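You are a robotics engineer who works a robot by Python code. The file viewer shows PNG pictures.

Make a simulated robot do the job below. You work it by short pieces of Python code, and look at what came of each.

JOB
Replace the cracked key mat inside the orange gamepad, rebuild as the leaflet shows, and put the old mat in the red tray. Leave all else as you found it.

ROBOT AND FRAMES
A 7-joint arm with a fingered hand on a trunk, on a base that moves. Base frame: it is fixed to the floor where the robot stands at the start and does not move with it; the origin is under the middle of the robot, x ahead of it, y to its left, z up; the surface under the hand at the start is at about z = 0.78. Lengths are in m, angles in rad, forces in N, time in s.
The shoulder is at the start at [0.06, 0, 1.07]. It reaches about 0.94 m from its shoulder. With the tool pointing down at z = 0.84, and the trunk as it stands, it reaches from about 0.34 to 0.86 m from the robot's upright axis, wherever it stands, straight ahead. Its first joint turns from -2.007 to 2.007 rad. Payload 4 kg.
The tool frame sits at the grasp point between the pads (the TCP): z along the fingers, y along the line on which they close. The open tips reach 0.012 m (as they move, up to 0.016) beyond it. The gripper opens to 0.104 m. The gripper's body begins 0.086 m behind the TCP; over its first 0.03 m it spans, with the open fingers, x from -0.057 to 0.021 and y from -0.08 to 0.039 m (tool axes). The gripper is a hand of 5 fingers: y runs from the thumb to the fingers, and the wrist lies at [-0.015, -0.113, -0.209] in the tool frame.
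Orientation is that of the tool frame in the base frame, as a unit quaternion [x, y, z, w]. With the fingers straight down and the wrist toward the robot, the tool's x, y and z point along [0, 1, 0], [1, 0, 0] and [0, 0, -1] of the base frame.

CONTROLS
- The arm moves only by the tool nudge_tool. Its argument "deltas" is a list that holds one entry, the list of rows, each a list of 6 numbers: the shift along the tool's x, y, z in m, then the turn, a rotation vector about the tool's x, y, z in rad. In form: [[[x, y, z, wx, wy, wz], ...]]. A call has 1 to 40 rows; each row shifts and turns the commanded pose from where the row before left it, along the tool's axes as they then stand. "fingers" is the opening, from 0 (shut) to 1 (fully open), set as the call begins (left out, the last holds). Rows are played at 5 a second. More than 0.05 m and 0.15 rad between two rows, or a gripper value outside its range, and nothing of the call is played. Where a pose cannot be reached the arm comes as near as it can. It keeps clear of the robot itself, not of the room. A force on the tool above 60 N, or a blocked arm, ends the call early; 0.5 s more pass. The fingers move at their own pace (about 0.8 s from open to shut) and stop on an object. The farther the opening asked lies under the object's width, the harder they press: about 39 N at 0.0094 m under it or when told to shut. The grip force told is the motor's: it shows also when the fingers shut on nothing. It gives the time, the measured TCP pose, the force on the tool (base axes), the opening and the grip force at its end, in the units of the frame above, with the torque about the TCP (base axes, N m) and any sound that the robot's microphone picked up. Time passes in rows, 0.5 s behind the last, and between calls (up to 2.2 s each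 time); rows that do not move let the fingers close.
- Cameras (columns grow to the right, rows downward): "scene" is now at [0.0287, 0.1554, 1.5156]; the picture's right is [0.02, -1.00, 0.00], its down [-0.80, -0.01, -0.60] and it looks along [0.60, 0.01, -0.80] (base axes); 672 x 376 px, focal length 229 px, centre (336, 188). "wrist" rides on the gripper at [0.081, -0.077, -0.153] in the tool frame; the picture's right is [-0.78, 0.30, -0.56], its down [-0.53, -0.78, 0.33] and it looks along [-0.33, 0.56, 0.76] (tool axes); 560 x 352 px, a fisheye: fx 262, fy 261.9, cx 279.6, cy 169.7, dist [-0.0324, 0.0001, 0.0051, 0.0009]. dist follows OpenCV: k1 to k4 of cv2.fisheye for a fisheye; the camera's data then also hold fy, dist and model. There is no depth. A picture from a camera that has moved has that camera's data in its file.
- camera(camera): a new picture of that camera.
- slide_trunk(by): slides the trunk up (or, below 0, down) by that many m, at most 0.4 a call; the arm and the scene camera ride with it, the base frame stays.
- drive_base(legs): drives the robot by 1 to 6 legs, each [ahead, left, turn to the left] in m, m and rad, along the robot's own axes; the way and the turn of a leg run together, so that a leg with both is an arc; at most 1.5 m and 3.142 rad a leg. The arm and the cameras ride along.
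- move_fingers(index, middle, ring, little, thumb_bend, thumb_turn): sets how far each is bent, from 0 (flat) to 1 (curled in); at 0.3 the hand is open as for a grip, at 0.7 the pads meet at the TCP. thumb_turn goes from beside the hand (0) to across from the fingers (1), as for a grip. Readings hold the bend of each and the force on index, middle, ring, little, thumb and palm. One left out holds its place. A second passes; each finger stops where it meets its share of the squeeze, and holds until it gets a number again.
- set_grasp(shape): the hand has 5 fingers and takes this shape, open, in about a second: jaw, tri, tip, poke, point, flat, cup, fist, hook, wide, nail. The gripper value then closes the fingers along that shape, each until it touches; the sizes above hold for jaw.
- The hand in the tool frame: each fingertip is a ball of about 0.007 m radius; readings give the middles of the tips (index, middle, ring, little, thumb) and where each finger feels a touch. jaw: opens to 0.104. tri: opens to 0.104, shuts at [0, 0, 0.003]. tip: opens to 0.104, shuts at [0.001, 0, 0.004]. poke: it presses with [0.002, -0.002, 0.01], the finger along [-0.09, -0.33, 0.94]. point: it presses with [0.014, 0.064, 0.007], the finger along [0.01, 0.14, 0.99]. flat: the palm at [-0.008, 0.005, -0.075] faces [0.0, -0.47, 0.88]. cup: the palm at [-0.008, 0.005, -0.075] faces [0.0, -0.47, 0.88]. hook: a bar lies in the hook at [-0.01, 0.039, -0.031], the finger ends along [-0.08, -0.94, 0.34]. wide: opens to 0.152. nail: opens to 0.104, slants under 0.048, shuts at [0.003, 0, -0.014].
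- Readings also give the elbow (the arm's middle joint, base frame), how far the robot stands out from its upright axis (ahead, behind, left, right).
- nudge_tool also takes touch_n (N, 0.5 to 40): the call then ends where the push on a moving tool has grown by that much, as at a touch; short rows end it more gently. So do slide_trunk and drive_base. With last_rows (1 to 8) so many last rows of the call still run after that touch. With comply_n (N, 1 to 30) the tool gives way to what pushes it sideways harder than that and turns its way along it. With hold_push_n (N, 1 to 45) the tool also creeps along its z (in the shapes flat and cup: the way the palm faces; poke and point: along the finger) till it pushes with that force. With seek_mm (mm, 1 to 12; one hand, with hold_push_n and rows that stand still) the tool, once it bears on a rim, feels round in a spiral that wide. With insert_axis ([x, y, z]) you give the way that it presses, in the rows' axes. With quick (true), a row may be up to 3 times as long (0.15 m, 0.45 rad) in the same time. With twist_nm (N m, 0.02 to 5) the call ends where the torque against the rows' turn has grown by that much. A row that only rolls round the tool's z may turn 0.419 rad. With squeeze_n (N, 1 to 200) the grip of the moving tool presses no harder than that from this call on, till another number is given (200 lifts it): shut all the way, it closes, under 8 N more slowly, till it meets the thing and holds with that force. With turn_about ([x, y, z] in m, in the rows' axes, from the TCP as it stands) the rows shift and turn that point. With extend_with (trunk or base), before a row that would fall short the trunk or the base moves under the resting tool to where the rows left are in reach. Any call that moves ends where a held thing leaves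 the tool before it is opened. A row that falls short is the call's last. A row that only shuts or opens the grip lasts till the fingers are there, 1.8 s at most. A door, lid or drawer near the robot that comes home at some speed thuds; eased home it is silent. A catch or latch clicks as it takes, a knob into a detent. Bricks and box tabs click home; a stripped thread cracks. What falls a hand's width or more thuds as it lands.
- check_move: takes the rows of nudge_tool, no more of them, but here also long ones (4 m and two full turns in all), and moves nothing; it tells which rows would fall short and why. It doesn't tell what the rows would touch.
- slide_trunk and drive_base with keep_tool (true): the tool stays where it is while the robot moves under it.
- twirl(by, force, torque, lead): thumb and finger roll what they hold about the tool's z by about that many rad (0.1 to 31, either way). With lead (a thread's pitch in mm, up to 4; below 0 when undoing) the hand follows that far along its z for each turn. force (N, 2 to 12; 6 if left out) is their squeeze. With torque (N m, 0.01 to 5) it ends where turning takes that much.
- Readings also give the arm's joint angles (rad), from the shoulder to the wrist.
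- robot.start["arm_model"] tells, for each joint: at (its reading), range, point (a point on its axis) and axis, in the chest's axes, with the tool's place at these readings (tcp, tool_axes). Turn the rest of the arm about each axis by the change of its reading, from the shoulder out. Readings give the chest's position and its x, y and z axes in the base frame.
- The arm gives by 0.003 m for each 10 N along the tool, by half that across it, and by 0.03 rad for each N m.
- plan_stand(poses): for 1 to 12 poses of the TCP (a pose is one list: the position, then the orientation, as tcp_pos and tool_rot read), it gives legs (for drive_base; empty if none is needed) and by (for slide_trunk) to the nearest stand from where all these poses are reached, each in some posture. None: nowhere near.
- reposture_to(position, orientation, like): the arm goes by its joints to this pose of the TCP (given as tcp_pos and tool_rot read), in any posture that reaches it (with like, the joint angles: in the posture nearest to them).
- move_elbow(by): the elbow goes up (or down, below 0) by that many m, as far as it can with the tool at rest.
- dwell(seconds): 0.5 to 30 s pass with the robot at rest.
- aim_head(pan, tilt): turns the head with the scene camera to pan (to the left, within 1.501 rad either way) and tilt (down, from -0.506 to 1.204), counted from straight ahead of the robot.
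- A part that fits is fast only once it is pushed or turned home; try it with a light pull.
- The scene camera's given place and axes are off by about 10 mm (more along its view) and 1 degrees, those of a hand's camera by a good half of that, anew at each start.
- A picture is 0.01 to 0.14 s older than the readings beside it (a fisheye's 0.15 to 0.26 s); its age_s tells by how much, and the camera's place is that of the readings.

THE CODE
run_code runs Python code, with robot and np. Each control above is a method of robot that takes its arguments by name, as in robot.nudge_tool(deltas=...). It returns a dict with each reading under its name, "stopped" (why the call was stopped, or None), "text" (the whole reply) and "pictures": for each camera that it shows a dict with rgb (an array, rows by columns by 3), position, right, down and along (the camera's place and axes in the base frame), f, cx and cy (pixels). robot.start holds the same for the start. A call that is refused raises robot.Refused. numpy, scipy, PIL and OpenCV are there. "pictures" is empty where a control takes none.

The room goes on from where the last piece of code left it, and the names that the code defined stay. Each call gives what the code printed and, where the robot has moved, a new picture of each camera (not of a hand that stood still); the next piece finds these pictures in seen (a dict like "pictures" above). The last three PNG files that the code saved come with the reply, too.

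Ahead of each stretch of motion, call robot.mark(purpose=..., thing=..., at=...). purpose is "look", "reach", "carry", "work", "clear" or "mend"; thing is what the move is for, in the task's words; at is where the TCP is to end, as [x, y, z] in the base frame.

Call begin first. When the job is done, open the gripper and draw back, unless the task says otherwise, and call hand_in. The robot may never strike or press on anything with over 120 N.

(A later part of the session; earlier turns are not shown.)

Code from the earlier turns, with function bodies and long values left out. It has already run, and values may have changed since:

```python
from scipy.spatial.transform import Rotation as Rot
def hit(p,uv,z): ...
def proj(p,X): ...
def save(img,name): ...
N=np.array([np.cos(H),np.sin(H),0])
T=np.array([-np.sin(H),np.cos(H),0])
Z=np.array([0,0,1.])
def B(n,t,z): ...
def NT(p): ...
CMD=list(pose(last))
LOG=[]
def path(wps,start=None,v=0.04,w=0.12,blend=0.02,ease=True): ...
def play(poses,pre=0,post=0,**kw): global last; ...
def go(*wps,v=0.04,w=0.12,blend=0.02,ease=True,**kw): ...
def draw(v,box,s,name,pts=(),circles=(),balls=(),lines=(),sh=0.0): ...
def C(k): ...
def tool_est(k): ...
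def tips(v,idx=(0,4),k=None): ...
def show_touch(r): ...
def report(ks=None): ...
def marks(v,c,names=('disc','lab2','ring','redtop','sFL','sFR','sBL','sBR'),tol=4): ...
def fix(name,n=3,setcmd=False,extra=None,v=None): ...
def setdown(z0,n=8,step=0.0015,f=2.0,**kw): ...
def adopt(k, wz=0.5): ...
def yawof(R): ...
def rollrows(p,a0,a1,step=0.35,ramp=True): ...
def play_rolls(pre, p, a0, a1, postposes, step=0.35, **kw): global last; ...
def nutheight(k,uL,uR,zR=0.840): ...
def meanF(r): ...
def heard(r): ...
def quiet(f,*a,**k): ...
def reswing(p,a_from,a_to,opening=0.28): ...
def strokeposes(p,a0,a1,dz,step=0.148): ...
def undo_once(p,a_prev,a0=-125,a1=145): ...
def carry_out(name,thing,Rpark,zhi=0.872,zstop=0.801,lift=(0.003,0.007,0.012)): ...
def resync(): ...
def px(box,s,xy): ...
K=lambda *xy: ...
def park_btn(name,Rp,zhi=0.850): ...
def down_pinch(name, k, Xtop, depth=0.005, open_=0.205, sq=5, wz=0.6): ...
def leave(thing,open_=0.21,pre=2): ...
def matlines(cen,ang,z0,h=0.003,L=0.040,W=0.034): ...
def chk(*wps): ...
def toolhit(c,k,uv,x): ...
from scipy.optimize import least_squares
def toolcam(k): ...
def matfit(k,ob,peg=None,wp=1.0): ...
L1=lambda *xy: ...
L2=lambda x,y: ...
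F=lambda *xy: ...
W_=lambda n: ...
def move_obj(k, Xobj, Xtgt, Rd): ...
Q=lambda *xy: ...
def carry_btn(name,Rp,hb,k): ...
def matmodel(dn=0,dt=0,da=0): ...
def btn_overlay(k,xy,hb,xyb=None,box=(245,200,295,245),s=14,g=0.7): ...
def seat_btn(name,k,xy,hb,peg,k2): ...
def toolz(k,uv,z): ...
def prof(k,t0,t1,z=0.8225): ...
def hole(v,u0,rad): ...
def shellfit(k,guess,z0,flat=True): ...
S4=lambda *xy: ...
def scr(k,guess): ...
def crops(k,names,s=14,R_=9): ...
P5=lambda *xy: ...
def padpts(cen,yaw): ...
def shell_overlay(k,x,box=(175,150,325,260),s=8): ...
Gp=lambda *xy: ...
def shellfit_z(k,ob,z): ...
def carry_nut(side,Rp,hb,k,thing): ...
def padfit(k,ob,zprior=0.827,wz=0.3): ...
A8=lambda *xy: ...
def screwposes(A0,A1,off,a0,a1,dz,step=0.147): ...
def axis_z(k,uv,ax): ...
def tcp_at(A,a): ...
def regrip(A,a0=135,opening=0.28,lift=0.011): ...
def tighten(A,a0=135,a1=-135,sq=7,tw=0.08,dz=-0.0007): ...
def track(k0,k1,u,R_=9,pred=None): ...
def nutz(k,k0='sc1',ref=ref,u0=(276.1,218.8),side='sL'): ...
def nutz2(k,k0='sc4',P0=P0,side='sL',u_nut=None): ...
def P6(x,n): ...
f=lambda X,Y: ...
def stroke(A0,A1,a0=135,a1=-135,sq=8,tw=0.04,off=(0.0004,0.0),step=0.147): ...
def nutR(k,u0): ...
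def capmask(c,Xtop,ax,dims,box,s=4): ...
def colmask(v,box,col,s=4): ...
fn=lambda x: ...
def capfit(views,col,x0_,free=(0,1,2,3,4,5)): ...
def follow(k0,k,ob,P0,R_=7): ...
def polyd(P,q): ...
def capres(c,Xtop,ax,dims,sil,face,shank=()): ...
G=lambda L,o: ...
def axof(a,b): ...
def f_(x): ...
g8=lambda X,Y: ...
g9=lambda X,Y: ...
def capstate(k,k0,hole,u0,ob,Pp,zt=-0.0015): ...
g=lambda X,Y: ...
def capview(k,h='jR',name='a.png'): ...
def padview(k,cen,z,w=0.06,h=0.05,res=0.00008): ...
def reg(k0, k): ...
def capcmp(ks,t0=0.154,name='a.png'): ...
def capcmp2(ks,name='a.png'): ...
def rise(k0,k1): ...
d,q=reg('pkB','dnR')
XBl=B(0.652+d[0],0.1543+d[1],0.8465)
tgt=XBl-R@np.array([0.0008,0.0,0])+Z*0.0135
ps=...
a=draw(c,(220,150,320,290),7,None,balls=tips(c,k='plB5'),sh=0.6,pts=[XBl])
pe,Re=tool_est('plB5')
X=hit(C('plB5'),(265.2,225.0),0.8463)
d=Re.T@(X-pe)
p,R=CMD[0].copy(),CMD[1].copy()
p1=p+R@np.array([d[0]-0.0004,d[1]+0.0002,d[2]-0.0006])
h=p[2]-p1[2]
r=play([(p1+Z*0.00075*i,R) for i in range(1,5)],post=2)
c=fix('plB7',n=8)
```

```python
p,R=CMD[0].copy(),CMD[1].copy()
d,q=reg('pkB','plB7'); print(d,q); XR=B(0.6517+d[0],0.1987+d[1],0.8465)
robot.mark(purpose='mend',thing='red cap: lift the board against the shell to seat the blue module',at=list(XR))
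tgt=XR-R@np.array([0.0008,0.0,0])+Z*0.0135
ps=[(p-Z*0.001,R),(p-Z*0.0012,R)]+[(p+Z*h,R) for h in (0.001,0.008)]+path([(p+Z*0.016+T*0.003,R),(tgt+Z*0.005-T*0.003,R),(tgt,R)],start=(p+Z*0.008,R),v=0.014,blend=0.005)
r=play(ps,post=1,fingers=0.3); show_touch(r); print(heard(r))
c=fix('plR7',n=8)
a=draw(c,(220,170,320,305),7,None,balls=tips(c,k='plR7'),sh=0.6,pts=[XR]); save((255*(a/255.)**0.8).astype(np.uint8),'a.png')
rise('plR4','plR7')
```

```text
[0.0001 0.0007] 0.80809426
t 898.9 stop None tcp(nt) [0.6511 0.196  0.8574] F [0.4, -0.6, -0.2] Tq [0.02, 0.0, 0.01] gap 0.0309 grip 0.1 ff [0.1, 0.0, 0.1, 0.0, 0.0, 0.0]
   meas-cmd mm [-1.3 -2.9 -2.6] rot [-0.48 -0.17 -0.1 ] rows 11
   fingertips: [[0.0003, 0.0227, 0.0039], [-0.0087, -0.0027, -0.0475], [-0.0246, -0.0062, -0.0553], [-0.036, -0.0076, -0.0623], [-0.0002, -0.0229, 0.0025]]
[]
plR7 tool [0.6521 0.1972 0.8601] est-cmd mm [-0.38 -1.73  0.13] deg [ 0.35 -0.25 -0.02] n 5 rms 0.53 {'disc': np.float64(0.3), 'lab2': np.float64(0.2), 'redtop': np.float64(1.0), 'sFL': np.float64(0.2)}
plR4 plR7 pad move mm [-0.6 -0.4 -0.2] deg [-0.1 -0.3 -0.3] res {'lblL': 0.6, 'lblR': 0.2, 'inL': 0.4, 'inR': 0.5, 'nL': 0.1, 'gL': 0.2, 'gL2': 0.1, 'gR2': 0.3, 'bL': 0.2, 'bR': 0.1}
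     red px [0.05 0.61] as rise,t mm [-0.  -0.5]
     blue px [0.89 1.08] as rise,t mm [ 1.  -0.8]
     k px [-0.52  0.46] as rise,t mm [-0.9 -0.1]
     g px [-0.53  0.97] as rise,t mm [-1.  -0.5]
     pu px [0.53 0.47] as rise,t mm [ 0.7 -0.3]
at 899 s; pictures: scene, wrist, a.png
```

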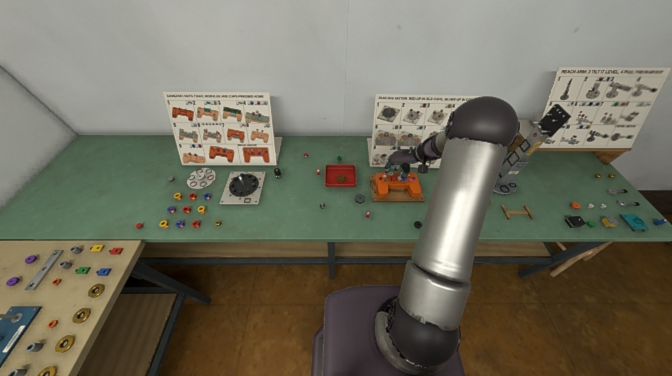

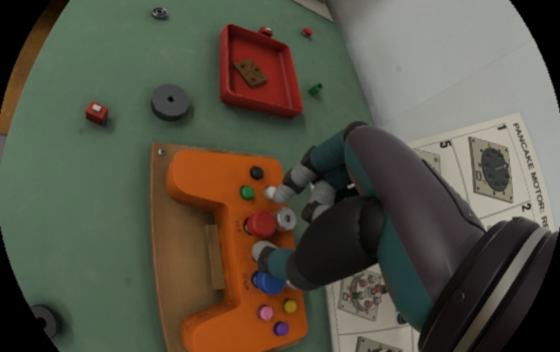

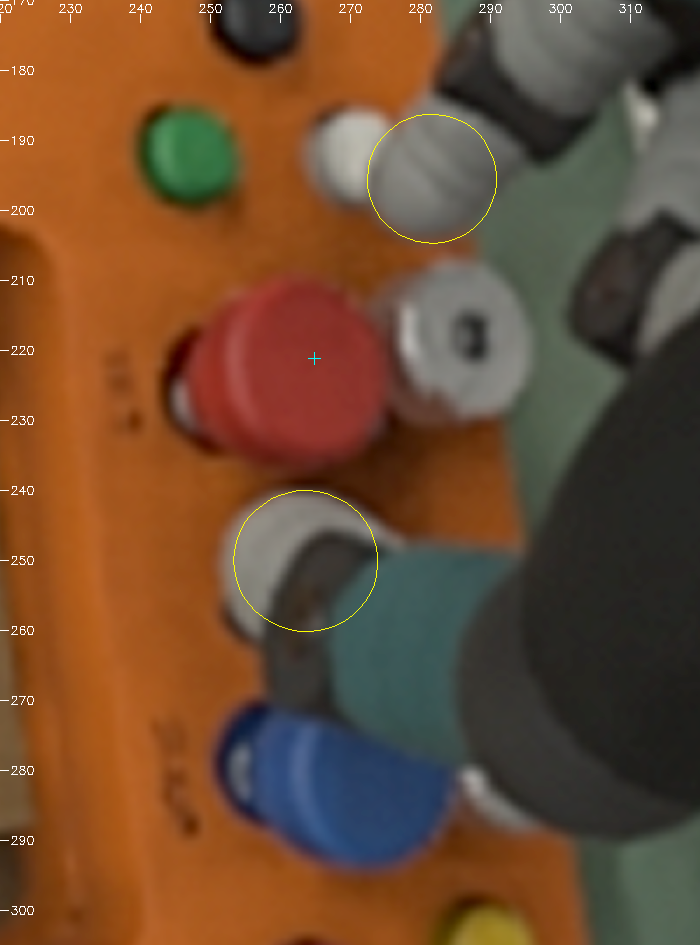

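```python
print(CMD[0], CMD[1])
for l in LOG[-70:]:
    r=l[2]
    t=r['text']
    snd=[x for x in t.split('\n') if 'sound' in x or 'heard' in x]
    print(r['time'], np.round(NT(np.array(r['tcp_pos'])),4), r.get('shape'), r.get('finger_gap'), r.get('mean force',r.get('wrist_force')), snd)
```

```text
[0.5812 0.3571 0.86  ] [[-0.9641  0.2654  0.    ]
 [ 0.2654  0.9641  0.    ]
 [ 0.      0.     -1.    ]]
726.9 [0.6794 0.1523 0.8375] tip 0.011 [-0.67, 1.52, 1.78] []
734.9 [0.6755 0.1513 0.8385] tip 0.0089 [-3.09, -1.05, 0.09] []
743.1 [0.6801 0.152  0.8393] tip 0.0159 [0.21, -0.18, 0.18] []
751.1 [0.6788 0.153  0.839 ] tip 0.0149 [0.27, -0.23, 0.15] []
758.9 [0.6782 0.1501 0.8398] tip 0.0142 [-0.36, 0.07, 0.19] []
763.8 [0.6801 0.1529 0.8382] tip 0.0103 [0.4, 3.9, -0.3] []
765.0 [0.6781 0.1475 0.8438] tip 0.0214 [-0.4, -0.3, 0.1] []
767.9 [0.6782 0.1461 0.8463] tip 0.0303 [0.1, 0.4, 0.4] []
769.0 [0.6766 0.1496 0.8382] tip 0.0303 [-0.4, -0.2, -0.5] []
770.9 [0.6766 0.1496 0.8381] tip 0.0123 [0.19, -0.05, 0.0] []
772.8 [0.6768 0.1488 0.8384] tip 0.0123 [-0.3, 1.3, -0.5] []
774.3 [0.6766 0.1489 0.8382] tip 0.0113 [-0.04, 0.78, -0.01] []
776.1 [0.6751 0.15   0.8476] tip 0.0219 [-0.8, 0.5, -0.5] []
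778.4 [0.5219 0.212  0.8094] tip 0.03 [-0.3, 0.3, 0.0] []
780.0 [0.524  0.2133 0.7964] tip 0.0283 [-0.7, -1.3, -0.1] []
781.9 [0.5235 0.2137 0.796 ] tip 0.0145 [-0.07, -0.01, 0.22] []
784.7 [0.6505 0.197  0.8565] tip 0.015 [0.5, 0.4, -1.0] []
785.5 [0.653  0.1942 0.8493] tip 0.015 [0.8, 0.1, 0.2] []
787.4 [0.6521 0.1945 0.8484] tip 0.0155 [0.3, 0.1, 1.3] []
789.4 [0.6506 0.1941 0.8411] tip 0.0155 [0.18, -0.32, 0.31] []
791.9 [0.6506 0.1951 0.865 ] tip 0.0311 [0.2, 0.4, 0.7] []
794.1 [0.6505 0.195  0.8649] tip 0.0 [0.18, -0.02, -0.04] []
799.4 [0.6549 0.1987 0.8569] tip 0.0 [-0.8, -1.0, 2.9] ['heard: snap, pop']
800.3 [0.6519 0.1958 0.8638] tip 0.0 [-0.1, 0.0, -0.4] []
804.7 [0.6516 0.1917 0.8571] poke 0.0 [-1.4, -1.1, 4.5] []
805.8 [0.651  0.1963 0.8634] poke 0.0 [1.9, -0.3, -0.3] []
809.5 [0.65   0.1955 0.8601] tip 0.032 [-0.1, -0.8, -0.6] []
810.7 [0.6538 0.1965 0.843 ] tip 0.032 [0.9, 0.1, 0.2] []
812.5 [0.654  0.1967 0.8433] tip 0.0189 [0.05, -0.06, 0.64] []
814.2 [0.6525 0.1959 0.8444] tip 0.0186 [0.2, -0.9, -0.2] []
816.5 [0.6532 0.1969 0.8621] tip 0.0304 [0.5, 0.3, -1.1] []
818.6 [0.5222 0.1604 0.8103] tip 0.0304 [0.2, -0.6, 0.4] []
820.1 [0.5217 0.1606 0.7939] tip 0.0304 [0.4, -0.3, -0.1] []
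821.9 [0.5217 0.1607 0.7939] tip 0.0155 [0.06, -0.06, 0.04] []
824.6 [0.653  0.1499 0.853 ] tip 0.0155 [0.5, 0.1, -0.4] []
825.6 [0.6517 0.1545 0.849 ] tip 0.0155 [0.2, 0.7, -0.6] []
827.9 [0.6542 0.1521 0.8418] tip 0.0155 [-0.1, 0.6, 2.09] ['heard: snap']
830.1 [0.6539 0.1544 0.8475] tip 0.0147 [-1.0, 1.4, -3.4] ['heard: snap']
831.9 [0.654  0.1525 0.8417] tip 0.0147 [-0.25, -0.22, 0.78] []
834.4 [0.6532 0.1503 0.8659] tip 0.0326 [0.7, -0.8, 0.8] []
837.3 [0.6534 0.1502 0.8599] poke 0.0 [-0.08, -0.02, 0.31] []
839.8 [0.655  0.1525 0.8549] poke 0.0 [-0.1, -0.3, 3.1] ['heard: pop']
841.5 [0.6536 0.1501 0.8565] poke 0.0 [-0.41, -0.19, 4.69] []
843.2 [0.6531 0.1501 0.856 ] poke 0.0 [0.83, 1.17, 7.05] []
844.9 [0.6532 0.1511 0.8664] poke 0.0 [0.4, -0.3, 0.3] []
848.5 [0.6524 0.1516 0.8579] tip 0.0278 [0.0, 0.0, 0.1] []
849.6 [0.653  0.1509 0.8419] tip 0.0278 [0.6, -0.5, -0.6] []
851.5 [0.6524 0.1508 0.8415] tip 0.0154 [0.16, -0.36, 0.0] []
853.2 [0.6526 0.1526 0.8469] tip 0.0151 [-0.12, 0.26, -2.67] []
855.3 [0.652  0.1532 0.841 ] tip 0.0152 [-0.13, -0.61, 2.21] []
857.8 [0.6532 0.1511 0.8647] tip 0.0305 [-0.2, -0.8, -0.1] []
860.8 [0.6534 0.1516 0.8582] poke 0.0003 [0.13, 0.12, -0.02] []
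863.2 [0.6544 0.1503 0.8582] poke 0.0003 [-0.8, -0.1, 3.1] []
865.4 [0.6512 0.1488 0.8556] poke 0.0003 [0.29, 0.64, 2.68] []
866.5 [0.653  0.1517 0.8658] poke 0.0003 [-0.4, 0.2, -0.1] []
874.7 [0.6535 0.1522 0.8615] tip 0.0 [0.15, 0.19, 0.39] []
876.6 [0.6522 0.1499 0.8586] tip 0.0 [-0.35, 0.5, 4.74] []
877.9 [0.6524 0.1495 0.8583] tip 0.0 [-0.82, 2.24, 12.04] []
879.2 [0.6517 0.1481 0.8582] tip 0.0 [0.65, 2.07, 8.09] []
880.4 [0.6523 0.1483 0.8653] tip 0.0 [-0.2, 0.0, 0.7] []
882.0 [0.6528 0.1968 0.8599] tip 0.031 [0.8, 0.1, -0.3] []
883.2 [0.6517 0.1973 0.8437] tip 0.031 [-0.3, -0.3, -0.9] []
885.2 [0.6517 0.1974 0.8434] tip 0.0144 [-0.13, 0.46, 0.09] []
886.9 [0.6531 0.1969 0.8469] tip 0.0151 [-0.05, -0.55, -3.28] []
888.2 [0.6533 0.1973 0.8419] tip 0.0151 [-0.5, 0.9, -1.1] []
891.3 [0.6518 0.1521 0.8585] tip 0.0331 [0.4, -0.1, 0.3] []
892.4 [0.6522 0.1503 0.8454] tip 0.0331 [-0.1, 0.2, -0.3] []
894.5 [0.6522 0.1506 0.8453] tip 0.017 [0.05, 0.12, 0.14] []
895.8 [0.6529 0.1503 0.8466] tip 0.017 [0.82, 0.35, -2.36] []
898.9 [0.6511 0.196  0.8574] tip 0.0309 [0.4, -0.6, -0.2] []
at 899 s; pictures: none, as the robot has not moved
```

```python
R=CMD[1].copy()
pe,Re=tool_est('plR7'); X=hit(C('plR7'),(264.3,222.2),0.8465); d=Re.T@(X-pe)
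p1=CMD[0]+R@np.array([d[0]-0.0004,d[1]-0.0001,d[2]+0.0006])
print(d,NT(p1),NT(X))
robot.mark(purpose="reach",thing="red cap",at=list(map(float,p1)))
r=go((p1,R),v=0.03,touch_n=4)
print(r['stopped'],heard(r),NT(np.array(r['tcp_pos'])))
r=play([(p1,R)],post=3,fingers=0.0,squeeze_n=6)
print(r['stopped'],heard(r),r['finger_gap'],r['touch'],r.get('mean force'))
```

```text
[0.0015 0.0006 0.0136] [0.6518 0.1999 0.8458] [0.6512 0.1986 0.8465]
t 899.9 stop None tcp(nt) [0.6514 0.1984 0.8439] F [-0.5, -0.3, 0.1] Tq [0.01, 0.02, 0.02] gap 0.0309 grip 0.0 ff [0.0, 0.0, 0.1, 0.1, 0.1, 0.0]
   meas-cmd mm [-0.4 -1.5 -1.9] rot [-0.48 -0.17 -0.1 ] rows 1
None [] [0.6514 0.1984 0.8439]
t 901.9 stop None tcp(nt) [0.6516 0.1982 0.8437] F [0.3, -0.3, -0.1] Tq [0.02, 0.0, -0.02] gap 0.0153 grip 5.3 ff [6.5, 0.0, 0.0, 0.0, 6.4, 0.1]
   meas-cmd mm [-0.2 -1.8 -2.1] rot [-0.48 -0.17 -0.1 ] rows 4
   > mean force: [0.28, 0.06, 0.16]
   > touch: [[0.0004, 0.0098, 0.0038], -, -, -, [0.0002, -0.0109, 0.0023]]
None [] 0.0153 [[0.0004, 0.0098, 0.0038], None, None, None, [0.0002, -0.0109, 0.0023]] [0.28, 0.06, 0.16]
at 902 s; pictures: scene, wrist
```

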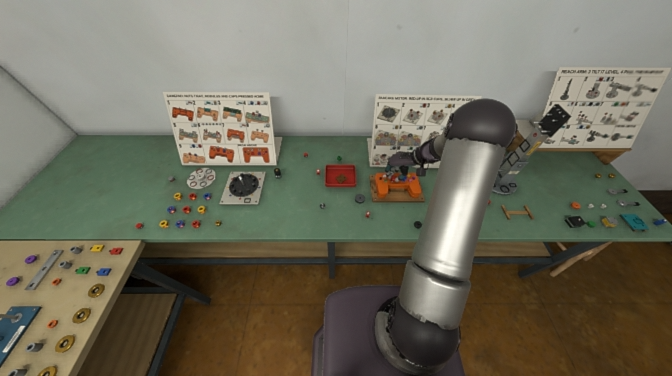

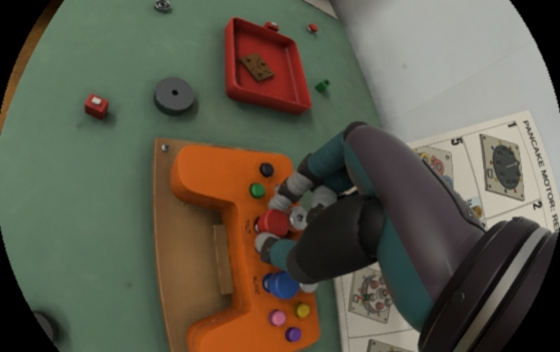

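```python
p0=CMD[0].copy()
robot.mark(purpose="work",thing="red cap",at=list(map(float,p0+[0,0,0.005])))
r=play([(p0+np.array([0,0,z]),R) for z in (0.001,0.002,0.003,0.004,0.005)],post=2)
print(r['stopped'],heard(r),r['finger_gap'],r['touch'],r.get('mean force'))
```

```text
t 903.5 stop None tcp(nt) [0.6512 0.1979 0.8492] F [0.0, 0.4, -2.1] Tq [0.01, 0.02, 0.0] gap 0.0144 grip 6.1 ff [5.4, 0.1, 0.1, 0.0, 5.9, 0.0]
   meas-cmd mm [-0.6 -2.  -1.6] rot [-0.48 -0.17 -0.1 ] rows 7
   > mean force: [0.49, -0.63, -3.19]
   > touch: [[0.0011, 0.0084, 0.0047], -, -, -, [-0.0004, -0.0111, 0.0027]]
   > heard: snap
None ['heard: snap'] 0.0144 [[0.0011, 0.0084, 0.0047], None, None, None, [-0.0004, -0.0111, 0.0027]] [0.49, -0.63, -3.19]
at 904 s; pictures: scene, wrist
```

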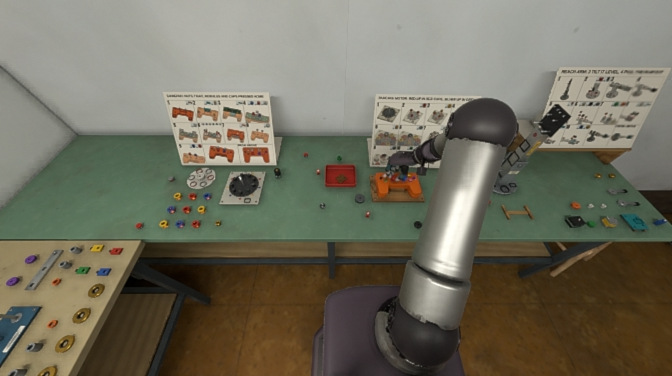

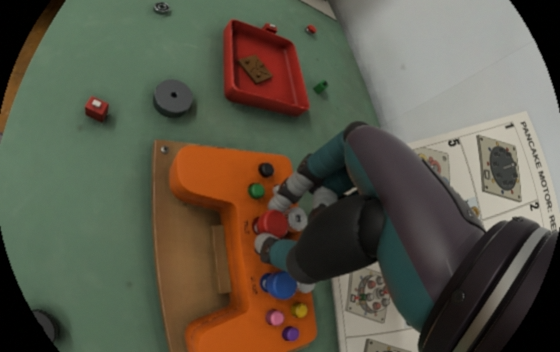

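```python
robot.mark(purpose="work",thing="red cap",at=list(map(float,p0+[0,0,-0.0004])))
r=play([(p0+np.array([0,0,z]),R) for z in (0.004,0.003,0.002,0.001,0.0002,-0.0004)],post=2)
print(r['stopped'],heard(r),r['finger_gap'],r['touch'],r.get('mean force'))
```

```text
t 905.2 stop None tcp(nt) [0.6499 0.1975 0.8449] F [-0.4, 1.1, 1.3] Tq [-0.01, -0.02, -0.02] gap 0.0144 grip 5.4 ff [6.7, 0.0, 0.0, 0.0, 5.8, 0.1]
   meas-cmd mm [-1.8 -2.4 -0.5] rot [-0.48 -0.17 -0.1 ] rows 8
   > mean force: [-0.4, 0.35, 1.13]
   > touch: [[0.0006, 0.0093, 0.004], -, -, -, [-0.0002, -0.0112, 0.0018]]
None [] 0.0144 [[0.0006, 0.0093, 0.004], None, None, None, [-0.0002, -0.0112, 0.0018]] [-0.4, 0.35, 1.13]
at 905 s; pictures: scene, wrist
```

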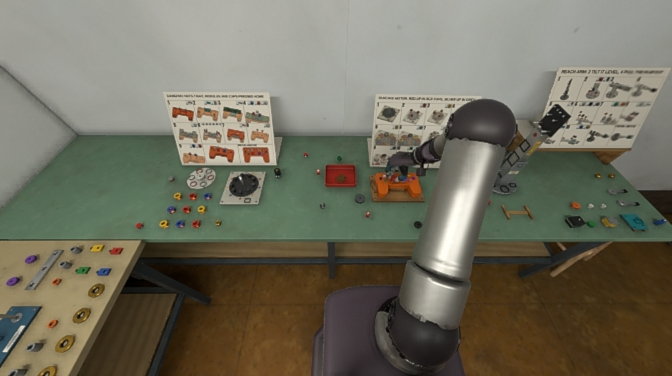

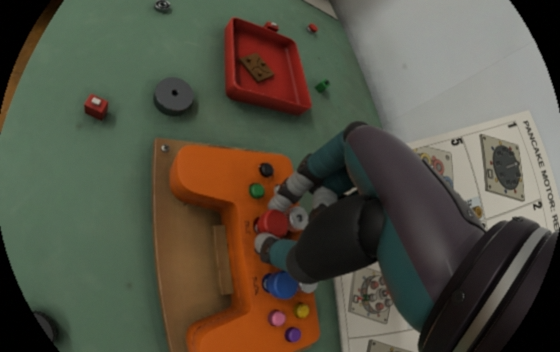

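```python
p2=CMD[0]+np.array([0,0,0.035])
robot.mark(purpose="clear",thing="red cap",at=list(map(float,p2)))
pc=CMD[0].copy()
r=play([(pc+np.array([0,0,z]),R) for z in (0.003,0.009,0.017,0.026,0.035)],pre=2,fingers=0.3)
print(r['stopped'],heard(r),r['finger_gap'])
fix('fin1')
print(reg('pkB','fin1'))
c=C('fin1')
img=robot.camera(camera='wrist')['pictures']['wrist']['rgb']
from PIL import Image
Image.fromarray(img).crop((130,100,380,352)).resize((1000,1008),Image.LANCZOS).save('a.png')
```

```text
t 907.8 stop None tcp(nt) [0.6501 0.1981 0.8797] F [-0.3, -0.6, 0.4] Tq [-0.02, 0.02, 0.0] gap 0.0293 grip 0.1 ff [0.0, 0.1, 0.1, 0.0, 0.1, 0.0]
   meas-cmd mm [-1.7 -1.8 -0.7] rot [-0.48 -0.17 -0.1 ] rows 7
None [] 0.0293
fin1 tool [0.6507 0.1993 0.8805] est-cmd mm [-1.05 -0.62  0.13] deg [ 0.24 -0.23  0.05] n 4 rms 0.29 {'disc': np.float64(0.2), 'lab2': np.float64(0.2), 'redtop': np.float64(0.4), 'sFL': np.float64(0.3)}
(array([0.0007, 0.0002]), np.float32(0.8442858))
at 908 s; pictures: scene, wrist, a.png
```

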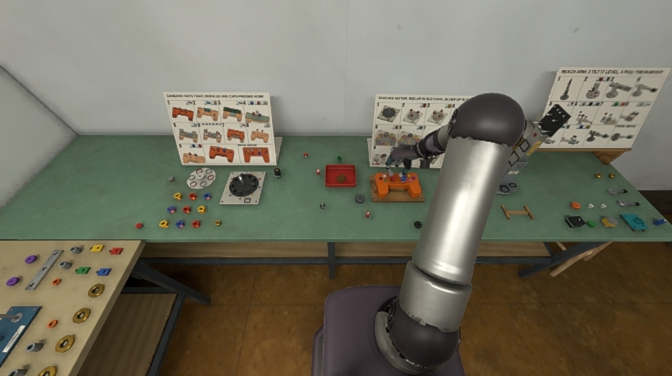

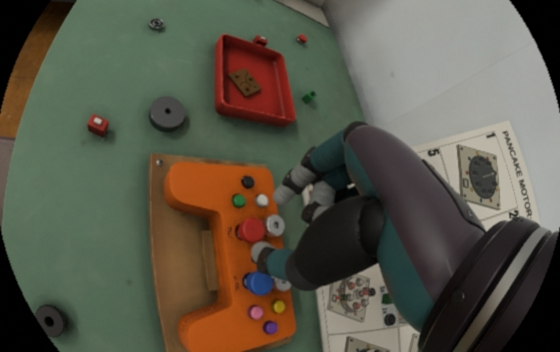

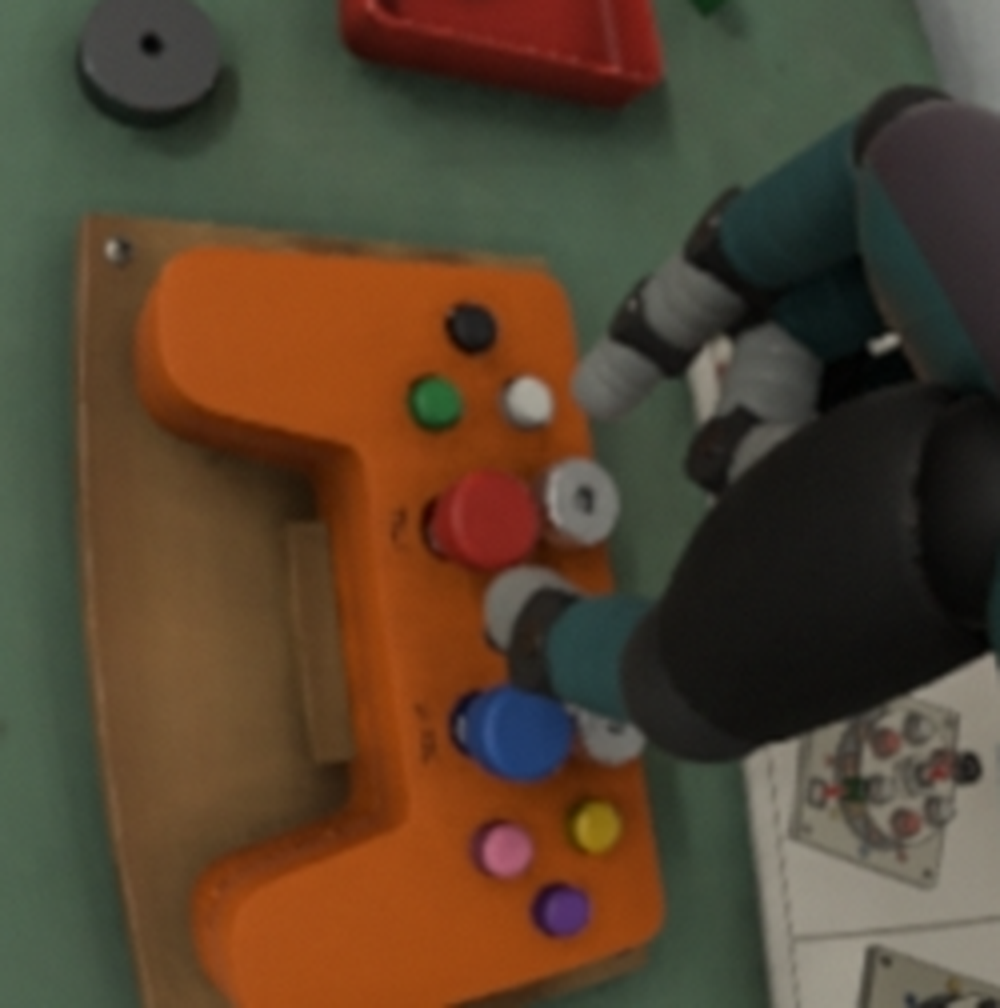

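```python
p3=CMD[0]+0.11*Z-0.07*N
robot.mark(purpose="clear",thing="orange gamepad",at=list(map(float,p3)))
r=go((CMD[0]+0.04*Z-0.01*N,R),(p3,R),v=0.04,fingers=1.0)
print(r['stopped'],heard(r),r['finger_gap'])
img=robot.camera(camera='wrist')['pictures']['wrist']['rgb']
Image.fromarray(img).resize((1400,880),Image.LANCZOS).save('a.png')
s=robot.camera(camera='scene')['pictures']['scene']['rgb']
Image.fromarray(s).crop((280,120,480,240)).resize((1400,840),Image.LANCZOS).save('b.png')
s0=robot.start['pictures']['scene']['rgb']
Image.fromarray(s0).resize((1344,752),Image.LANCZOS).save('c.png')
```

```text
t 909.4 stop None tcp(nt) [0.5811 0.1991 0.987 ] F [0.5, 0.1, 0.2] Tq [-0.03, -0.01, 0.0] gap 0.0966 grip 0.1 ff [0.0, 0.0, 0.0, 0.0, 0.0, 0.0]
   meas-cmd mm [-0.7 -0.9 -3.4] rot [-0.39 -0.29  0.01] rows 6
None [] 0.0966
at 910 s; pictures: scene, wrist, a.png, b.png, c.png
```

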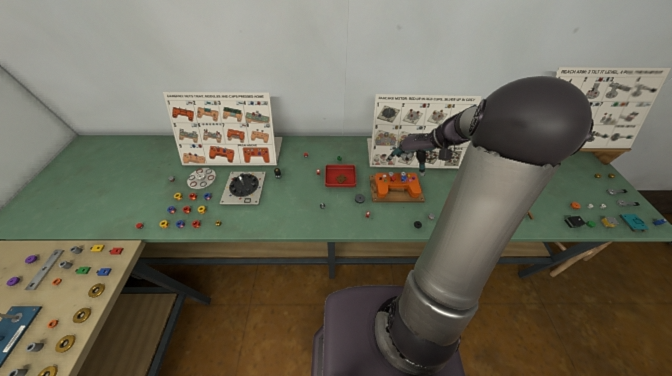

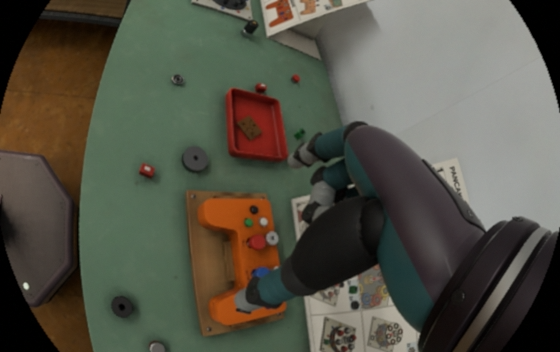

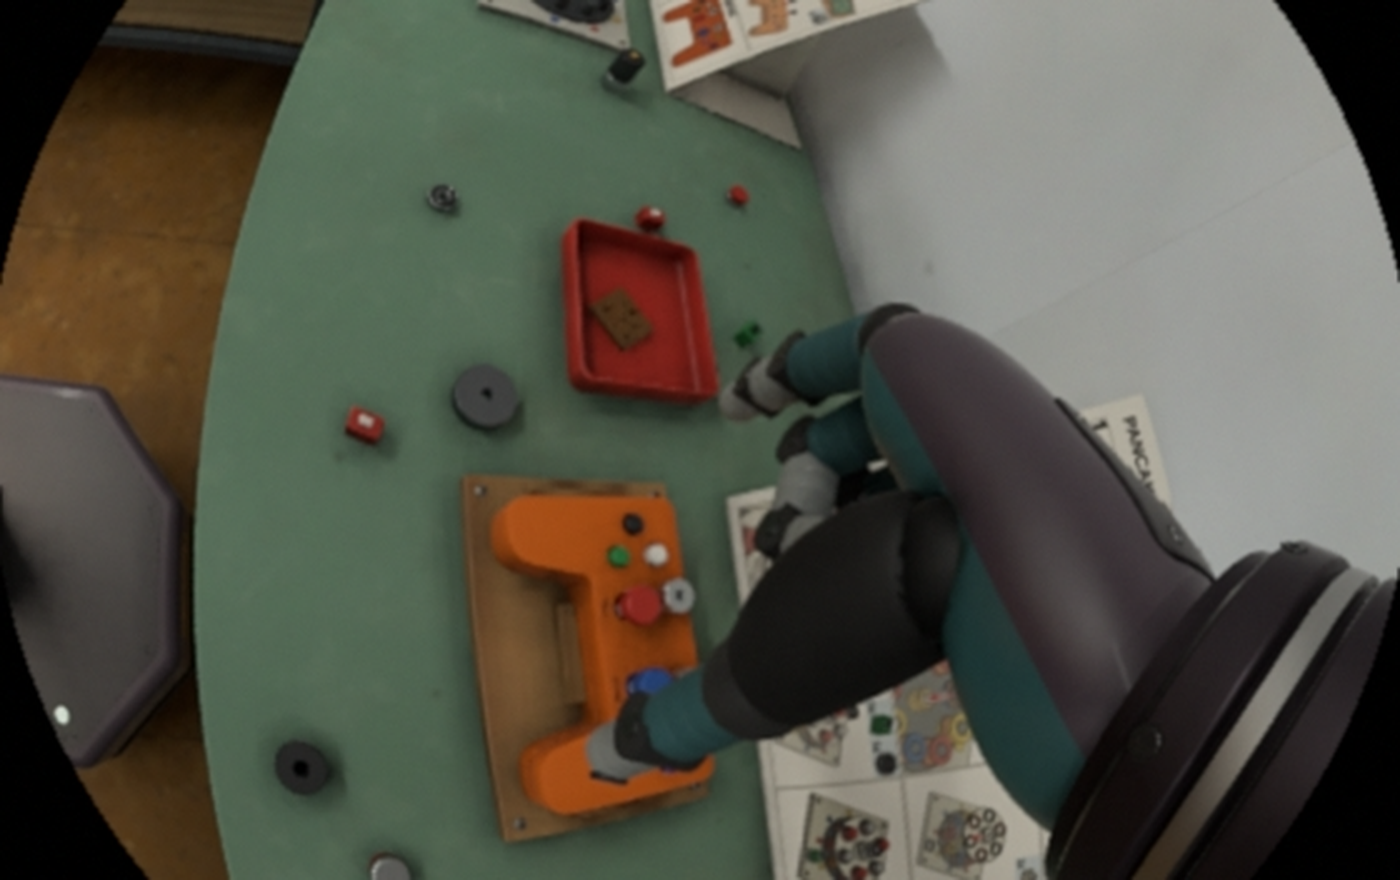

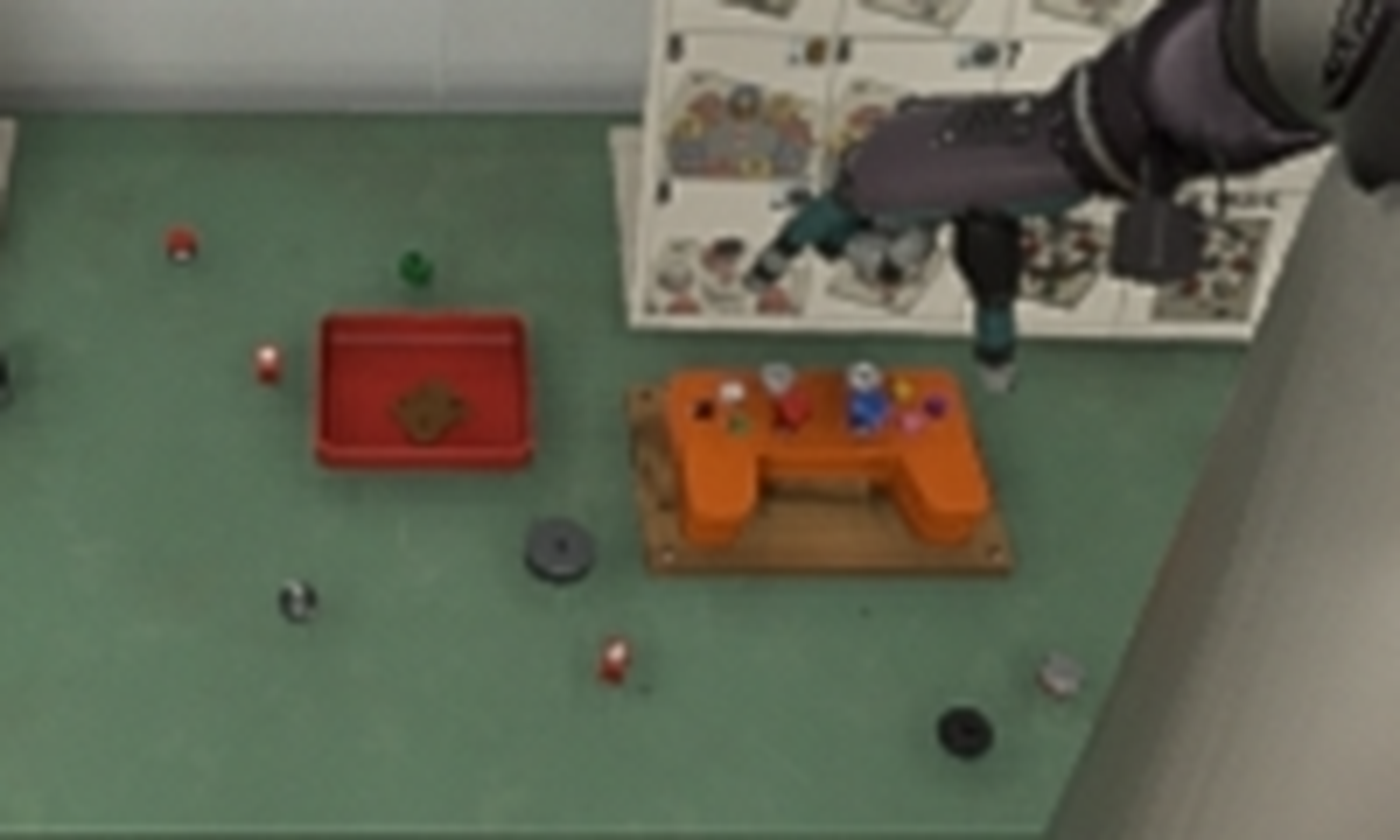

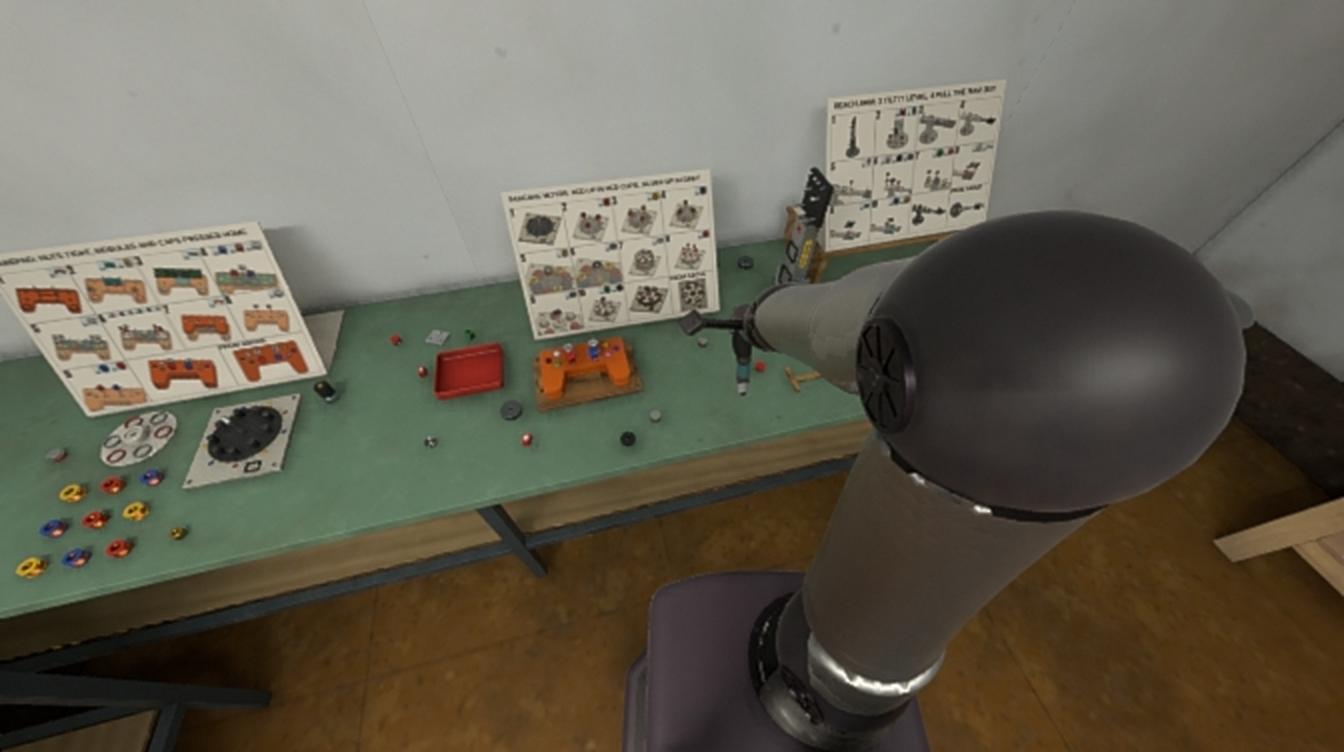

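Request:
hand_in()

```text
Handed in.
```

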